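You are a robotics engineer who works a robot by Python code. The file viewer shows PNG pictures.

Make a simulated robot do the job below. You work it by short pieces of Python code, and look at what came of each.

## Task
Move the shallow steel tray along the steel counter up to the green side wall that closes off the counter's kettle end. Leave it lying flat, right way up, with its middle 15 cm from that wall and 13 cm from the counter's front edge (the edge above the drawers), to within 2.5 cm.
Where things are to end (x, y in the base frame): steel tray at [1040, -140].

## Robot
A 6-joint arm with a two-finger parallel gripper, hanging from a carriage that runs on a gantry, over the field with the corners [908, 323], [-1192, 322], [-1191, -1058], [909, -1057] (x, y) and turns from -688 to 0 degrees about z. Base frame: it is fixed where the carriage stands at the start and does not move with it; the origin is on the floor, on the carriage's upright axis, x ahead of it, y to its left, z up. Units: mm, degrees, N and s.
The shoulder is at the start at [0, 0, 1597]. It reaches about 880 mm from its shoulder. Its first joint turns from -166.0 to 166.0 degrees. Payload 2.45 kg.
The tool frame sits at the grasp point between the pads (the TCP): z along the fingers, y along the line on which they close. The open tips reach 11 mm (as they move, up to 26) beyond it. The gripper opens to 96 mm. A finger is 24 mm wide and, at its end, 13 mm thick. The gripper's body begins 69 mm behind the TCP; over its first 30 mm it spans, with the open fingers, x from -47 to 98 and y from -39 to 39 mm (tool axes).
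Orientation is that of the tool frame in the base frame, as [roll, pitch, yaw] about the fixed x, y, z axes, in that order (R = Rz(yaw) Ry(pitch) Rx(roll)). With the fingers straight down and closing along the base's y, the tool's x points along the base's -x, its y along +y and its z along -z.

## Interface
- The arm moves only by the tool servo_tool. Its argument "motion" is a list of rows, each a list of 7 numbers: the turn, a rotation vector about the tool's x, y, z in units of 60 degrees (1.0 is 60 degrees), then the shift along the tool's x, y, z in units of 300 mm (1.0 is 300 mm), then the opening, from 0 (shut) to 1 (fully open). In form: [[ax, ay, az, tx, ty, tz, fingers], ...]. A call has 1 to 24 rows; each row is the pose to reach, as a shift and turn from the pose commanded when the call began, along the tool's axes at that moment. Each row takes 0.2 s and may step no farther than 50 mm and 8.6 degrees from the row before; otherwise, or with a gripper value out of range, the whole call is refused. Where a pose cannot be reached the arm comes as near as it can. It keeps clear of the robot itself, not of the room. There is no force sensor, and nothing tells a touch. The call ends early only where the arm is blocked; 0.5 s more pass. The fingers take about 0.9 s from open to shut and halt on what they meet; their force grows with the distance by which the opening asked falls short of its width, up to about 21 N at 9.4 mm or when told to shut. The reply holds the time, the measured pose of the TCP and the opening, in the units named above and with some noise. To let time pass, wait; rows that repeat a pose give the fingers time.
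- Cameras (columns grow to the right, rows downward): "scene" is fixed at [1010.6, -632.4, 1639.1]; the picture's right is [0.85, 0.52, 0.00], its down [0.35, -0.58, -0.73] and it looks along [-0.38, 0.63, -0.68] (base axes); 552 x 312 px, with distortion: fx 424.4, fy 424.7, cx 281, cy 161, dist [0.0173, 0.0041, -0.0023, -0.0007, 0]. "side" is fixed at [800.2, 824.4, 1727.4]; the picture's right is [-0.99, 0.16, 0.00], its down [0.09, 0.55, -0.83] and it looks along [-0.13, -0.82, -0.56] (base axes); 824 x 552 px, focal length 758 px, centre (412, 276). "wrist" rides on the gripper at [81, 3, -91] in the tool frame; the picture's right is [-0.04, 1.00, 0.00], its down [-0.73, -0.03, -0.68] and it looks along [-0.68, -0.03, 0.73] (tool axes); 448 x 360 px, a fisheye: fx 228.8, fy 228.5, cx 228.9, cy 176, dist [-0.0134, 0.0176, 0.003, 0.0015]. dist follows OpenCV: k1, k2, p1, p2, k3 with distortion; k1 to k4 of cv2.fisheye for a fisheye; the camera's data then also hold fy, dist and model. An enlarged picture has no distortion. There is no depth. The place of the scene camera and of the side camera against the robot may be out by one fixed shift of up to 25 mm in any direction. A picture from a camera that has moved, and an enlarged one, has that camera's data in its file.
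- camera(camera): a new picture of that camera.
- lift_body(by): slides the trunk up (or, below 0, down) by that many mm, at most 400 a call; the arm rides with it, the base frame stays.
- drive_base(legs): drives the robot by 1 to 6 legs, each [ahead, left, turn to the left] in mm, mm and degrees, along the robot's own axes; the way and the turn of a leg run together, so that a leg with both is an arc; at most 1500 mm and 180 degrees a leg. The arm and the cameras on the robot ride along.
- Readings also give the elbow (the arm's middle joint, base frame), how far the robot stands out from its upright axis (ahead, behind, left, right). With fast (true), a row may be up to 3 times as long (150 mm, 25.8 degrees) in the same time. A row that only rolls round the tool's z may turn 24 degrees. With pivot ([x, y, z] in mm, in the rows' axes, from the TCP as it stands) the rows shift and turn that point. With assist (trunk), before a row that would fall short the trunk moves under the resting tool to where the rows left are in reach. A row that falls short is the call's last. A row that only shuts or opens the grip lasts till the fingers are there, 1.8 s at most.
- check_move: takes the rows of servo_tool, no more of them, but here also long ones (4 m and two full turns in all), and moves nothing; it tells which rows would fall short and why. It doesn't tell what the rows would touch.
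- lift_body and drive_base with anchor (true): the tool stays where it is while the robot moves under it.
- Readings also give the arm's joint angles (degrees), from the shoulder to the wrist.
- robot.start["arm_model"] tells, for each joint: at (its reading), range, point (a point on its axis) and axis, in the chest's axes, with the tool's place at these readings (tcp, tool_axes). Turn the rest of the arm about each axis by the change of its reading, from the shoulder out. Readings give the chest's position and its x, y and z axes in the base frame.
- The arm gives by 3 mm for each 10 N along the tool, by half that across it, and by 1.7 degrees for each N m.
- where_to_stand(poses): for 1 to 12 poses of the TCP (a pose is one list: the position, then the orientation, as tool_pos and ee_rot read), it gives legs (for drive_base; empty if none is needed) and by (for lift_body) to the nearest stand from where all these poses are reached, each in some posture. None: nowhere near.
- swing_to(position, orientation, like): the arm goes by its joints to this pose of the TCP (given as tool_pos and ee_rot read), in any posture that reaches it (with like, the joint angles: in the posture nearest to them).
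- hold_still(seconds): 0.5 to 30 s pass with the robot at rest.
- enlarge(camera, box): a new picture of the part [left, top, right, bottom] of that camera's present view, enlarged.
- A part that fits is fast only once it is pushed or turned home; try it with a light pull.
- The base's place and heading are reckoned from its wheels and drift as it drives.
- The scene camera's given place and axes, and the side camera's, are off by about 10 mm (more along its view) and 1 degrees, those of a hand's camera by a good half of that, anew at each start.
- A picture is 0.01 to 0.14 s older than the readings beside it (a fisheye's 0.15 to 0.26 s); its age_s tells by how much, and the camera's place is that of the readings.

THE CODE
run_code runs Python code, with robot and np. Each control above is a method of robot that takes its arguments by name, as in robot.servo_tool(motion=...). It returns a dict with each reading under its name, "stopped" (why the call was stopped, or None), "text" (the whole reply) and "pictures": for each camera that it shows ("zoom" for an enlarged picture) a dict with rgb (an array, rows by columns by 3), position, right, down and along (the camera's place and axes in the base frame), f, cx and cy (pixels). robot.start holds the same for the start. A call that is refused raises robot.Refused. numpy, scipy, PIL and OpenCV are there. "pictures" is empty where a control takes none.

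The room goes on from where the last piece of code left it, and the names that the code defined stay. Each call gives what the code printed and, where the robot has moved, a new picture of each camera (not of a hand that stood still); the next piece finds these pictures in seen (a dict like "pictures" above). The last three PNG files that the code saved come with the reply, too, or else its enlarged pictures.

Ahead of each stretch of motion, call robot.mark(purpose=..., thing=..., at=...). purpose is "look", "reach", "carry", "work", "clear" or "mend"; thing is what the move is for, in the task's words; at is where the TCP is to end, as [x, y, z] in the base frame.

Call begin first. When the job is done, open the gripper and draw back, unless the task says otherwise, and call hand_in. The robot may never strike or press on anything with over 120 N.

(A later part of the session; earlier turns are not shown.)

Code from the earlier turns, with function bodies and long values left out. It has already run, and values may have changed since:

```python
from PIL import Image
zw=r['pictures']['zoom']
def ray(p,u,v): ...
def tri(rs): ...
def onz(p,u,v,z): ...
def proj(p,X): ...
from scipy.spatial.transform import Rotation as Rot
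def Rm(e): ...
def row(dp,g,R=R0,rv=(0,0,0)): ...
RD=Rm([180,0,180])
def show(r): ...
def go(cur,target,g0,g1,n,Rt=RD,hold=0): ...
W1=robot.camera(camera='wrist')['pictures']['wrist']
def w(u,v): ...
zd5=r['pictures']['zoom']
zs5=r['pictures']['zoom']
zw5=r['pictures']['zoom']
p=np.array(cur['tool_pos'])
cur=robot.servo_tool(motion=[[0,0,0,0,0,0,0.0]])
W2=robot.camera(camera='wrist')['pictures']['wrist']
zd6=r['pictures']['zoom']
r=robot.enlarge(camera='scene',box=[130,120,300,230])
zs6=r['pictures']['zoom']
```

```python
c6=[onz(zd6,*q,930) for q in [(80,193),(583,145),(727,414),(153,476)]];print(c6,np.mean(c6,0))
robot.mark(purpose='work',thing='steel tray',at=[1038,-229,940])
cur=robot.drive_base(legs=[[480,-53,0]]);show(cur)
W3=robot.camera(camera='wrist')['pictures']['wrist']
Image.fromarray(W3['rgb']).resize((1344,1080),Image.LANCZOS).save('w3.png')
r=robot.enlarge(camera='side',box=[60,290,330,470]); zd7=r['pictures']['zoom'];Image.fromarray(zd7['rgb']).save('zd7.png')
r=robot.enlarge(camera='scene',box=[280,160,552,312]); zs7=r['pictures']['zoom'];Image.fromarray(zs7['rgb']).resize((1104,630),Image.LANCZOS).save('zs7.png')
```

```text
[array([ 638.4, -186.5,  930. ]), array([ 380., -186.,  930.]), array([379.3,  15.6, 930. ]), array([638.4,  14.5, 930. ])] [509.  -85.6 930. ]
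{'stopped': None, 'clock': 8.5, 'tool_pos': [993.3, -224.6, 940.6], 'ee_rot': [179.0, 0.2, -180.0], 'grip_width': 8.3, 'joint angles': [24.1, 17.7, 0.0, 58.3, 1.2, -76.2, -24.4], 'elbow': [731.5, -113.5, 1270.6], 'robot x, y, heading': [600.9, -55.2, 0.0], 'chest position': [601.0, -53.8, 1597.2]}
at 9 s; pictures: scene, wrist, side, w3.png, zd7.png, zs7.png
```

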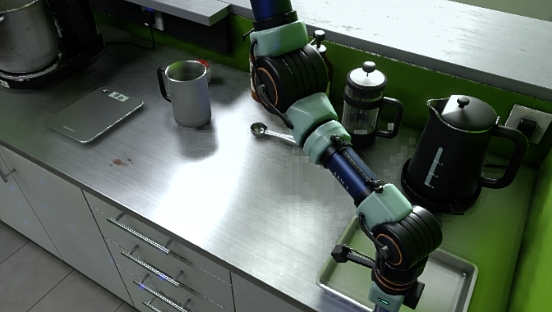

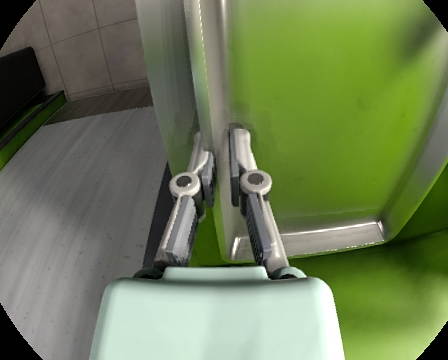

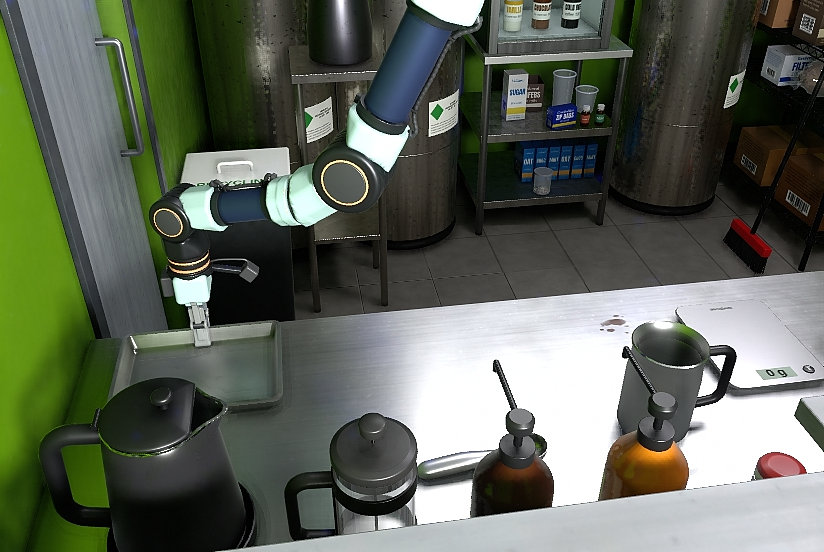

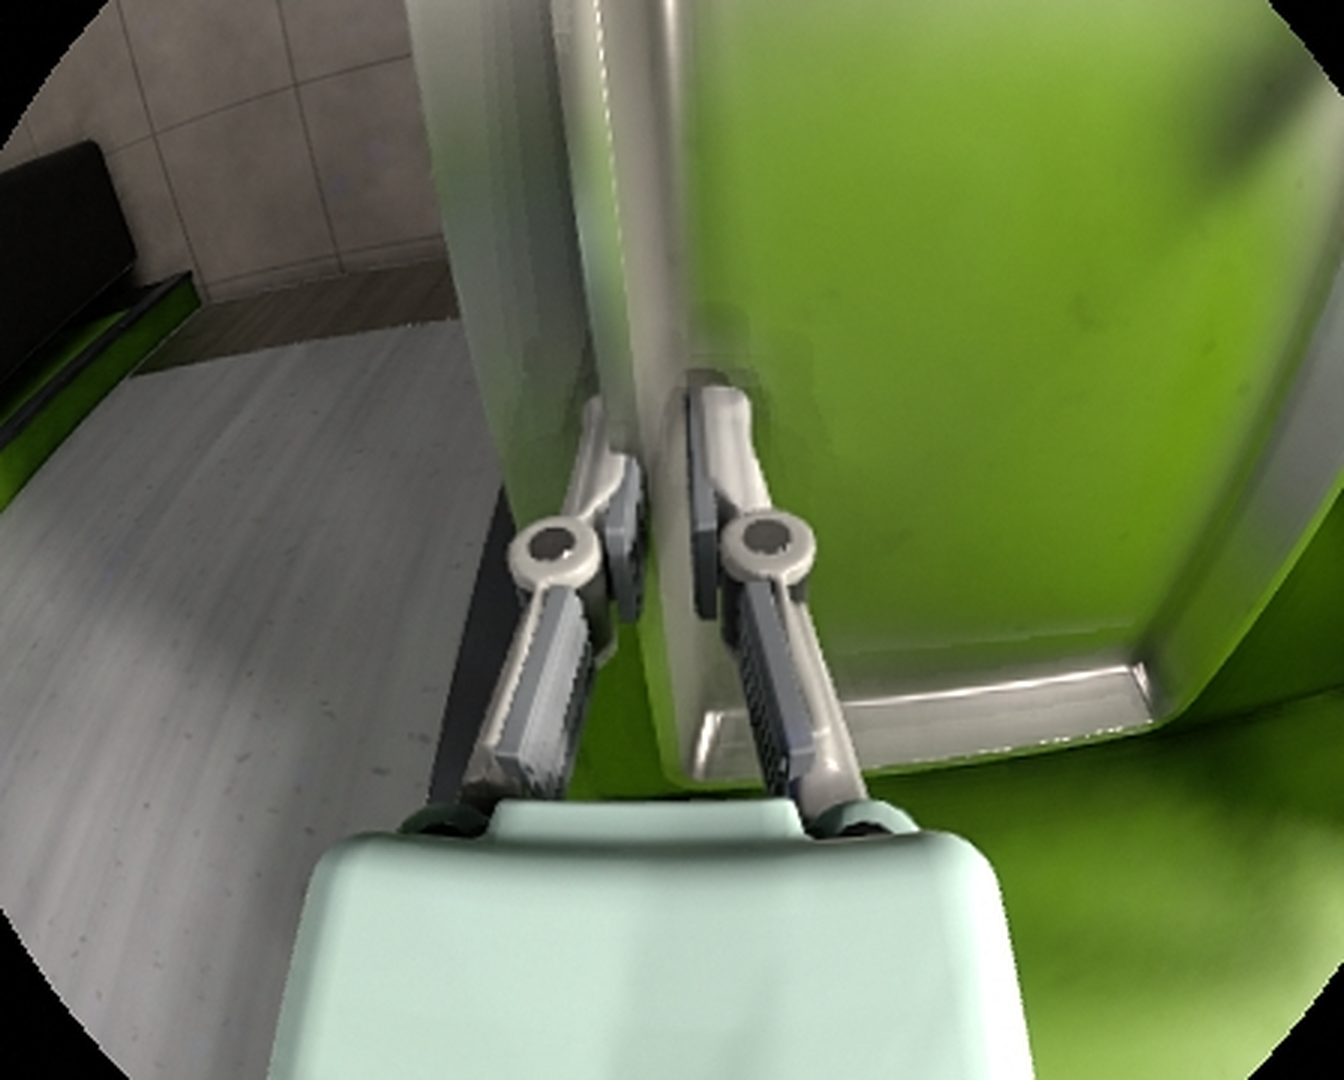

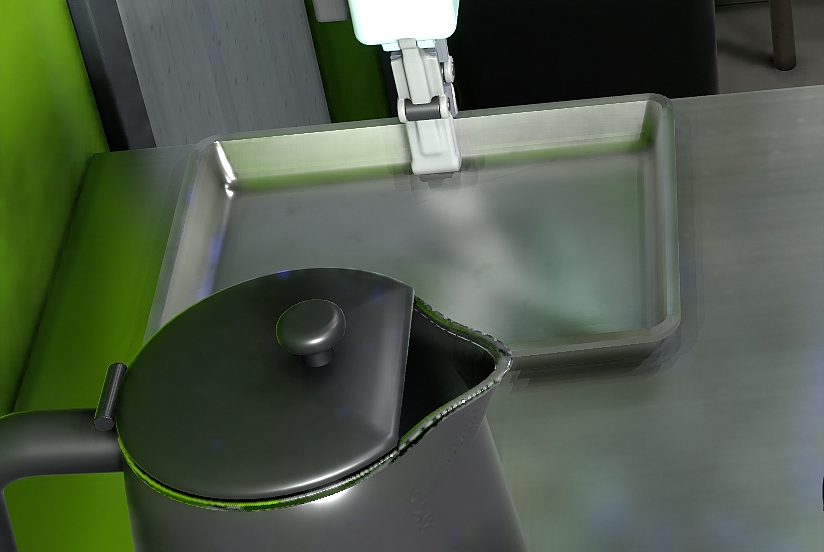

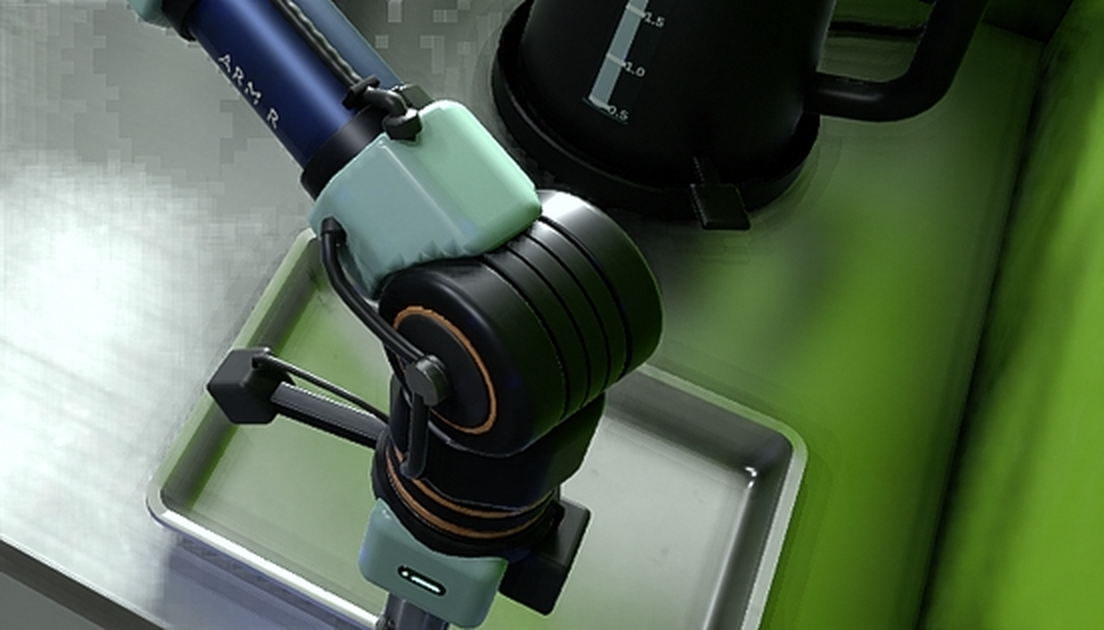

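```python
for z in (927,930,933):
    c7=[onz(zd7,*q,z) for q in [(197,137),(673,92),(682,337)]];print(z,c7,(c7[0]+c7[2])/2)
for z in (900,903): print('corner',onz(zd7,93,153,z),onz(zd7,15,408,z),onz(zd7,823,86,z))
def h(u,v): return ((u+.5)/2-.5,(v+.5)/2-.5)
for z in (927,930):
    c=[onz(zs7,*h(*q),z) for q in [(138,510),(812,438)]];print('scene',c,np.mean(c,0))
print('scene wall',onz(zs7,*h(917,625),902),onz(zs7,*h(975,350),902),'edge',onz(zs7,*h(0,541),902),onz(zs7,*h(165,629),902))
print('wrist edge',[onz(W3,*w(*q),902) for q in [(408,10),(445,240),(500,480)]],'rim',[onz(W3,*w(*q),930) for q in [(552,10),(590,300),(660,750),(900,773),(1250,625)]])
print('wrist wall',[onz(W3,*w(*q),902) for q in [(600,797),(1340,692)]])
print(robot.check_move(motion=[row([48,-3,0],0,RD),row([48,-3,110],.4,RD)])['text'])
```

```text
927 [array([1123.9, -243.1,  927. ]), array([ 863.2, -243.5,  927. ]), array([861.5, -41.1, 927. ])] [ 992.7 -142.1  927. ]
930 [array([1122.7, -239.1,  930. ]), array([ 863. , -239.5,  930. ]), array([861.2, -37.8, 930. ])] [ 992.  -138.4  930. ]
933 [array([1121.5, -235.1,  933. ]), array([ 862.7, -235.5,  933. ]), array([861. , -34.6, 933. ])] [ 991.2 -134.8  933. ]
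corner [1190.8 -273.2  900. ] [1190.6  -70.6  900. ] [ 777.9 -271.7  900. ]
corner [1189.4 -269.2  903. ] [1189.2  -67.3  903. ] [ 778.  -267.7  903. ]
scene [array([ 839.1, -232.9,  927. ]), array([1095.7,  -31.2,  927. ])] [ 967.4 -132.   927. ]
scene [array([ 839.9, -234.5,  930. ]), array([1095.3,  -33.8,  930. ])] [ 967.6 -134.2  930. ]
scene wall [1161.7  -86.9  902. ] [1158.5   88.3  902. ] edge [ 785.4 -267.1  902. ] [ 872.  -265.8  902. ]
wrist edge [array([ 903. , -270.2,  902. ]), array([ 949.3, -270.9,  902. ]), array([1010.6, -271.4,  902. ])] rim [array([ 908.3, -240.2,  930. ]), array([ 953.6, -239.3,  930. ]), array([1093.3, -237.9,  930. ]), array([1121.6, -158.3,  930. ]), array([1057.5,  -43.7,  930. ])]
wrist wall [array([1187.9, -271.3,  902. ]), array([1188.5,  163.7,  902. ])]
every row is in reach
at 9 s; pictures: scene, wrist, side
```

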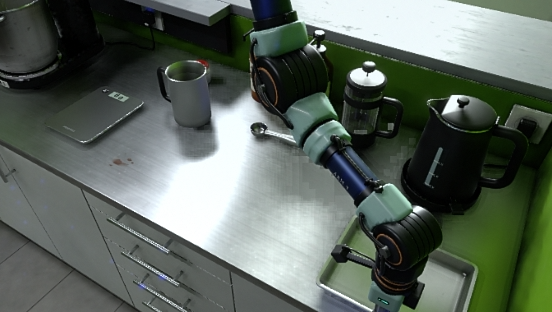

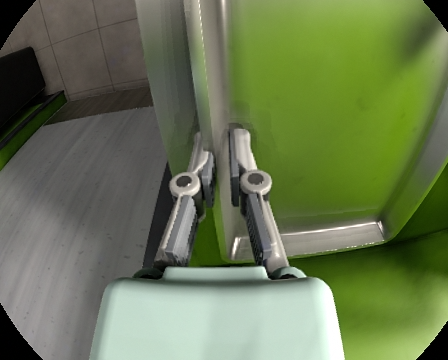

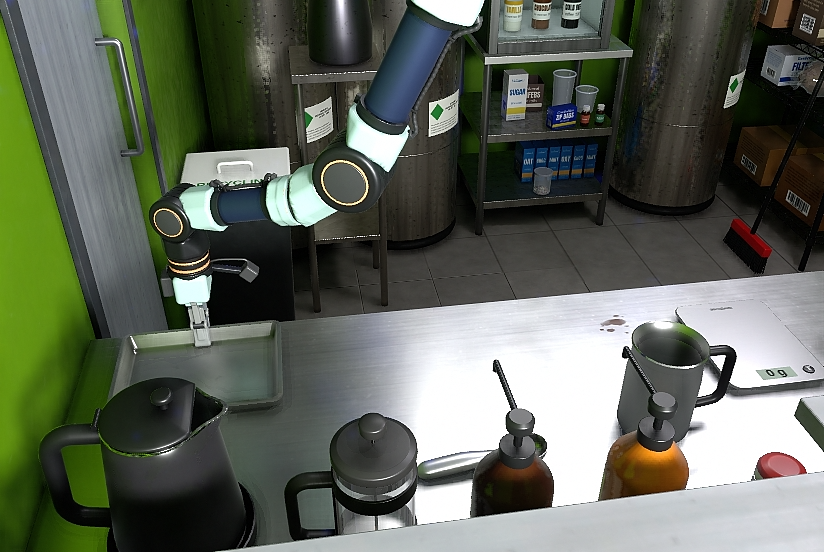

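```python
robot.mark(purpose='work',thing='steel tray',at=[1040,-228,940])
rows=[[float(x) for x in row(np.array([47,-3,0])*s,0.0,RD)] for s in (0.25,0.6,0.88,1.0)]
cur=robot.servo_tool(motion=rows);show(cur)
r=robot.enlarge(camera='side',box=[60,290,330,470]); zd8=r['pictures']['zoom'];Image.fromarray(zd8['rgb']).save('zd8.png')
r=robot.enlarge(camera='scene',box=[280,160,552,312]); zs8=r['pictures']['zoom'];Image.fromarray(zs8['rgb']).resize((1104,630),Image.LANCZOS).save('zs8.png')
for X in [(1170,-241,930),(910,-241,930),(910,-39,930)]: print(proj(zd8,X))
```

```text
{'stopped': None, 'clock': 9.7, 'tool_pos': [1040.0, -227.2, 942.5], 'ee_rot': [178.0, 0.1, -179.7], 'grip_width': 7.8, 'joint angles': [22.4, 28.7, 0.0, 40.9, 2.0, -70.2, -23.4], 'elbow': [791.0, -129.4, 1304.1], 'robot x, y, heading': [601.3, -55.2, 0.0], 'chest position': [601.4, -53.8, 1597.2]}
[108.2 143.2]
[588.6  98.3]
[581.8 346. ]
at 10 s; pictures: scene, wrist, side, zd8.png, zs8.png
```

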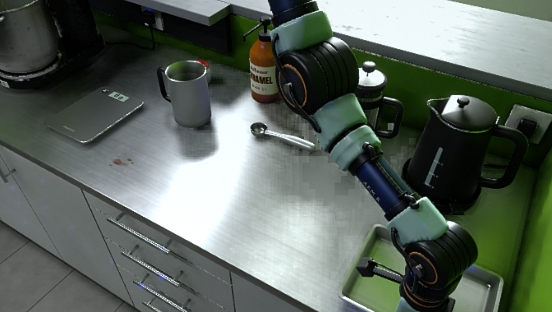

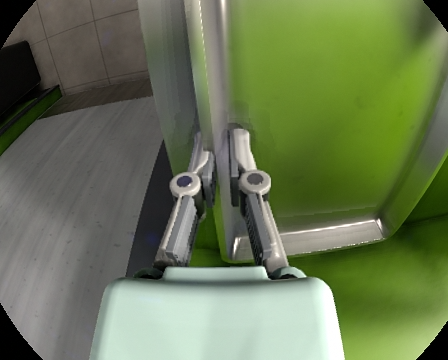

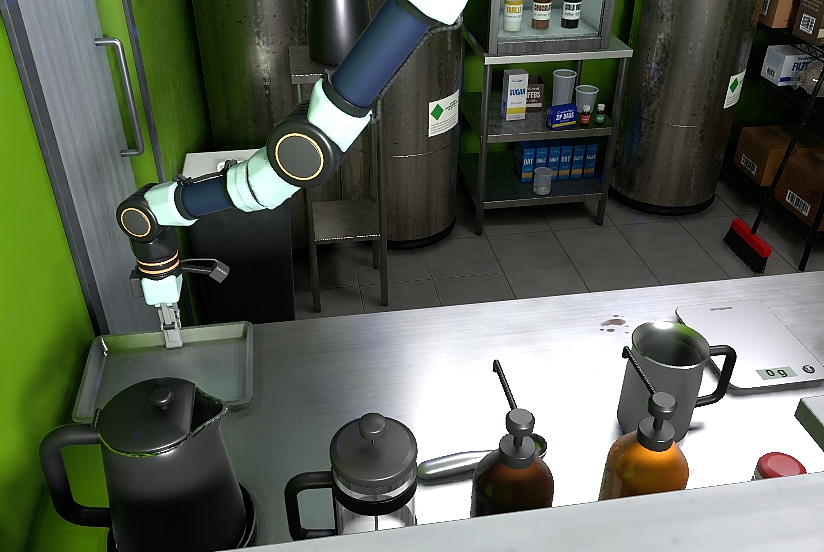

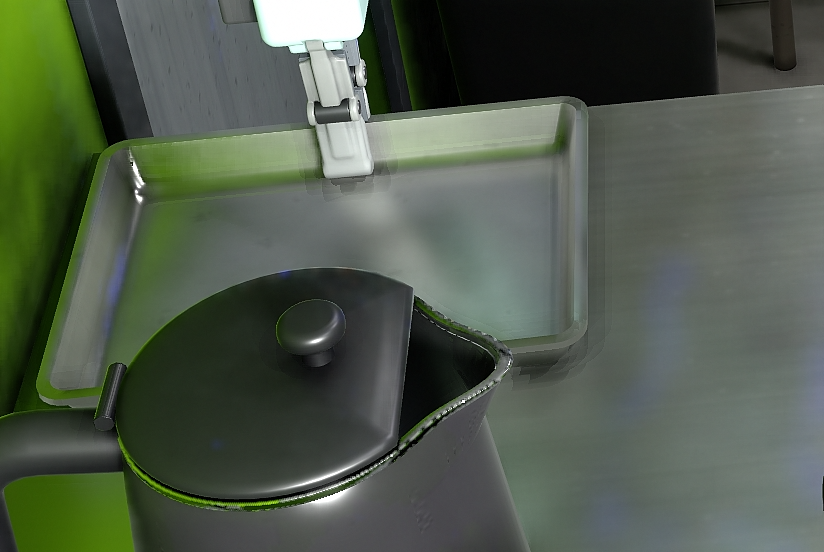

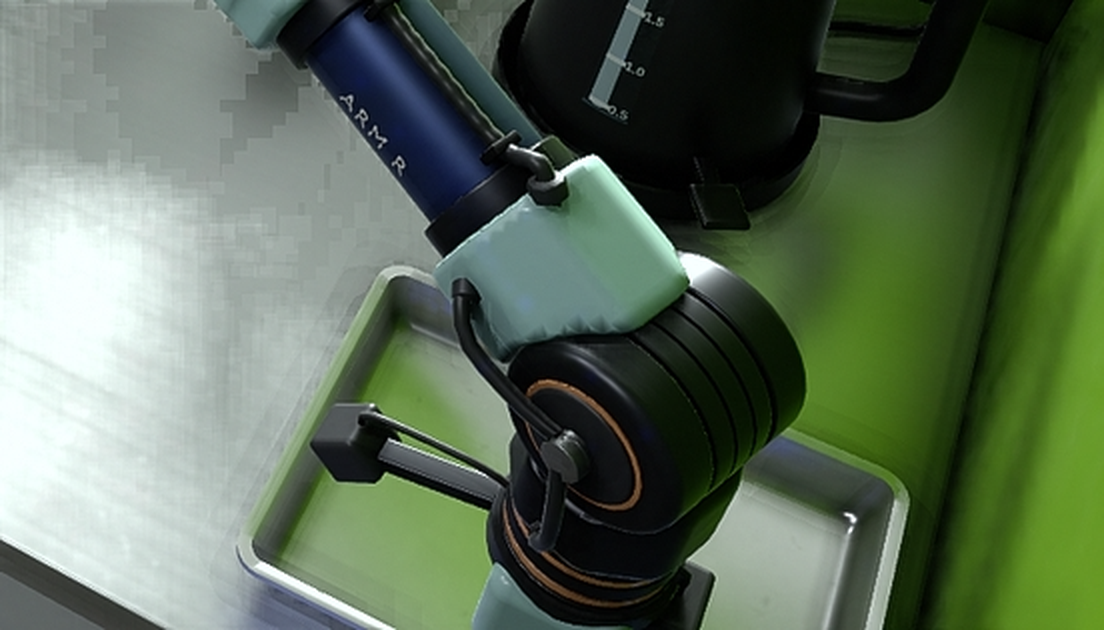

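```python
robot.mark(purpose='clear',thing='steel tray',at=[990,-240,1090])
Rc=Rm(cur['ee_rot'])
rows=[[0,0,0,0,0,0,0.36]]
for dp,g in [((0,0,15),.4),((0,0,48),.5),((-14,-4,88),.7),((-34,-9,124),.9),((-50,-13,148),1.0)]:
    rows.append([float(x) for x in row(dp,g,Rc)])
cur=robot.servo_tool(motion=rows);show(cur)
W4=robot.camera(camera='wrist')['pictures']['wrist']
Image.fromarray(W4['rgb']).resize((1344,1080),Image.LANCZOS).save('w4.png')
r=robot.enlarge(camera='side',box=[60,290,330,470]); zd9=r['pictures']['zoom'];Image.fromarray(zd9['rgb']).save('zd9.png')
r=robot.enlarge(camera='scene',box=[280,160,552,312]); zs9=r['pictures']['zoom'];Image.fromarray(zs9['rgb']).resize((1104,630),Image.LANCZOS).save('zs9.png')
```

```text
{'stopped': None, 'clock': 11.8, 'tool_pos': [990.7, -241.3, 1087.3], 'ee_rot': [178.8, 0.5, 180.0], 'grip_width': 95.6, 'joint angles': [26.3, 15.4, 0.0, 89.9, 1.3, -105.3, -25.9], 'elbow': [717.1, -110.9, 1266.2], 'robot x, y, heading': [601.3, -55.2, 0.0], 'chest position': [601.4, -53.8, 1597.1]}
at 12 s; pictures: scene, wrist, side, w4.png, zd9.png, zs9.png
```

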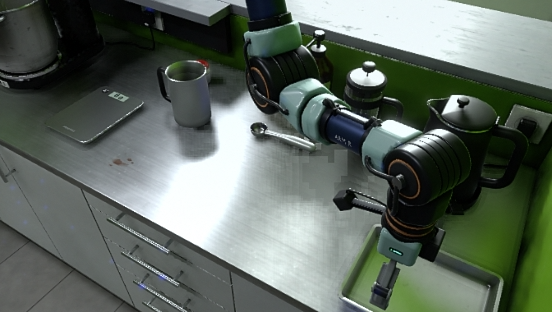

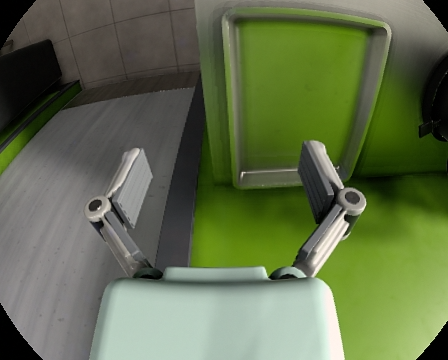

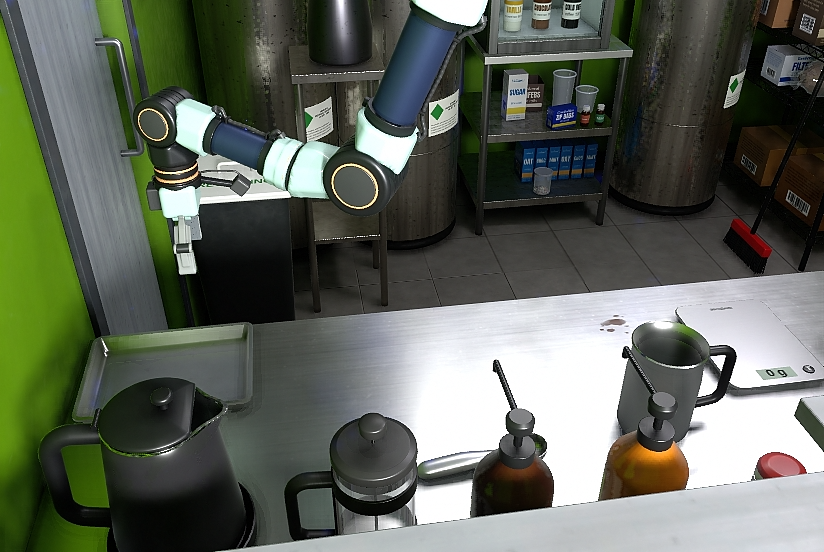

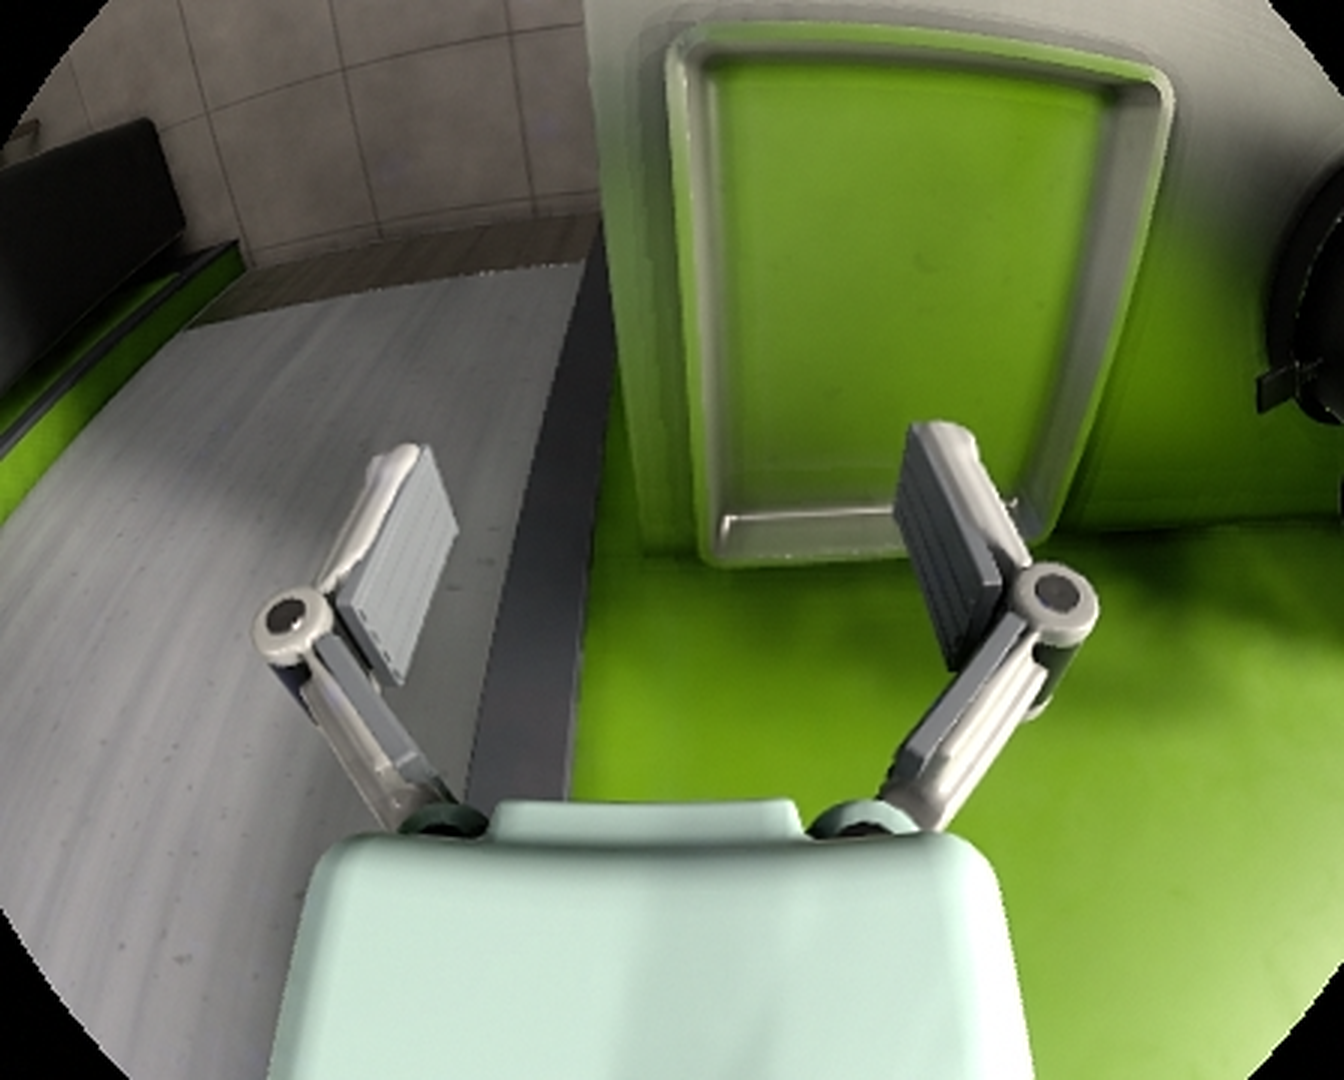

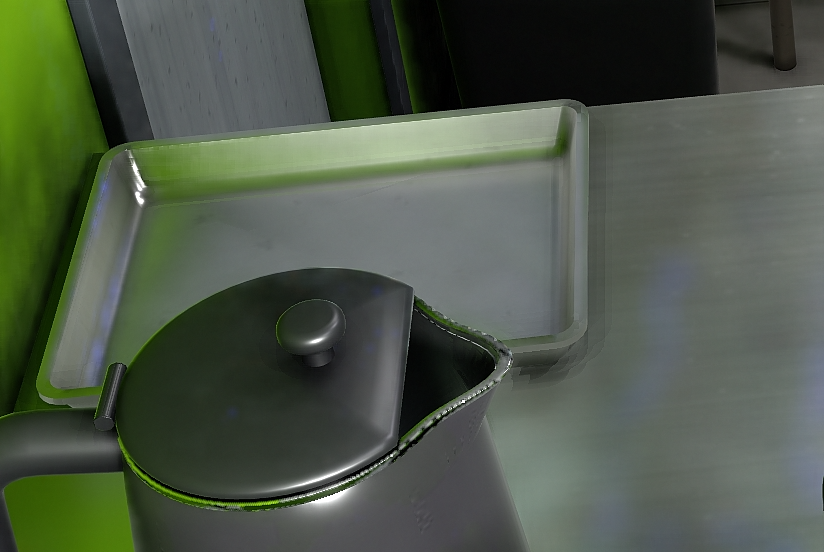

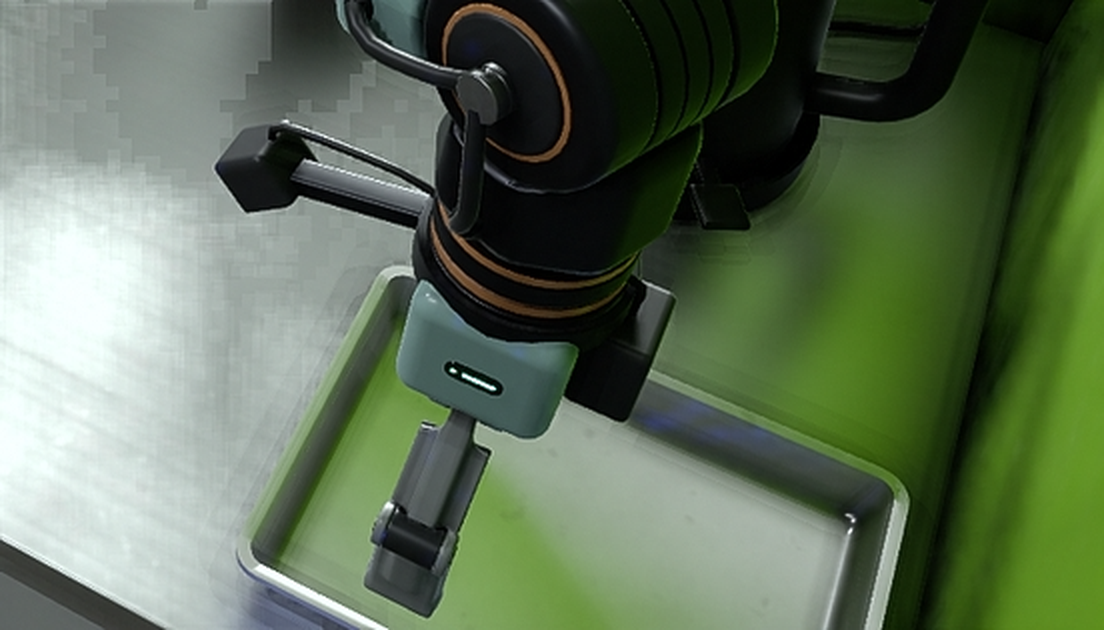

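```python
c=[onz(zd9,*q,930) for q in [(108,144),(589,97),(588,342),(32,403)]];m=np.mean(c,0);k=onz(zd9,93,153,902)
print('side',c,m,'from wall',k[0]-m[0],'from edge',m[1]-k[1])
c=[onz(W4,*w(*q),930) for q in [(665,25),(1180,72),(1045,545),(700,570)]];m=np.mean(c,0);k=onz(W4,*w(643,556),902)
print('wrist',c,m,'from wall',k[0]-m[0],'from edge',m[1]-k[1])
```

```text
side [array([1170. , -240.3,  930. ]), array([ 909.8, -242.2,  930. ]), array([907.1, -41.4, 930. ]), array([1169.2,  -40.3,  930. ])] [1039.  -141.1  930. ] from wall 150.84950034063036 from edge 129.49862956095555
wrist [array([ 911.6, -241.7,  930. ]), array([907.5, -42.2, 930. ]), array([1164.8,  -40.5,  930. ]), array([1170.1, -238.2,  930. ])] [1038.5 -140.6  930. ] from wall 147.55692138237737 from edge 129.69315658345872
at 12 s; pictures: none, as the robot has not moved
```

Request:
hand_in()

```text
Handed in.
```

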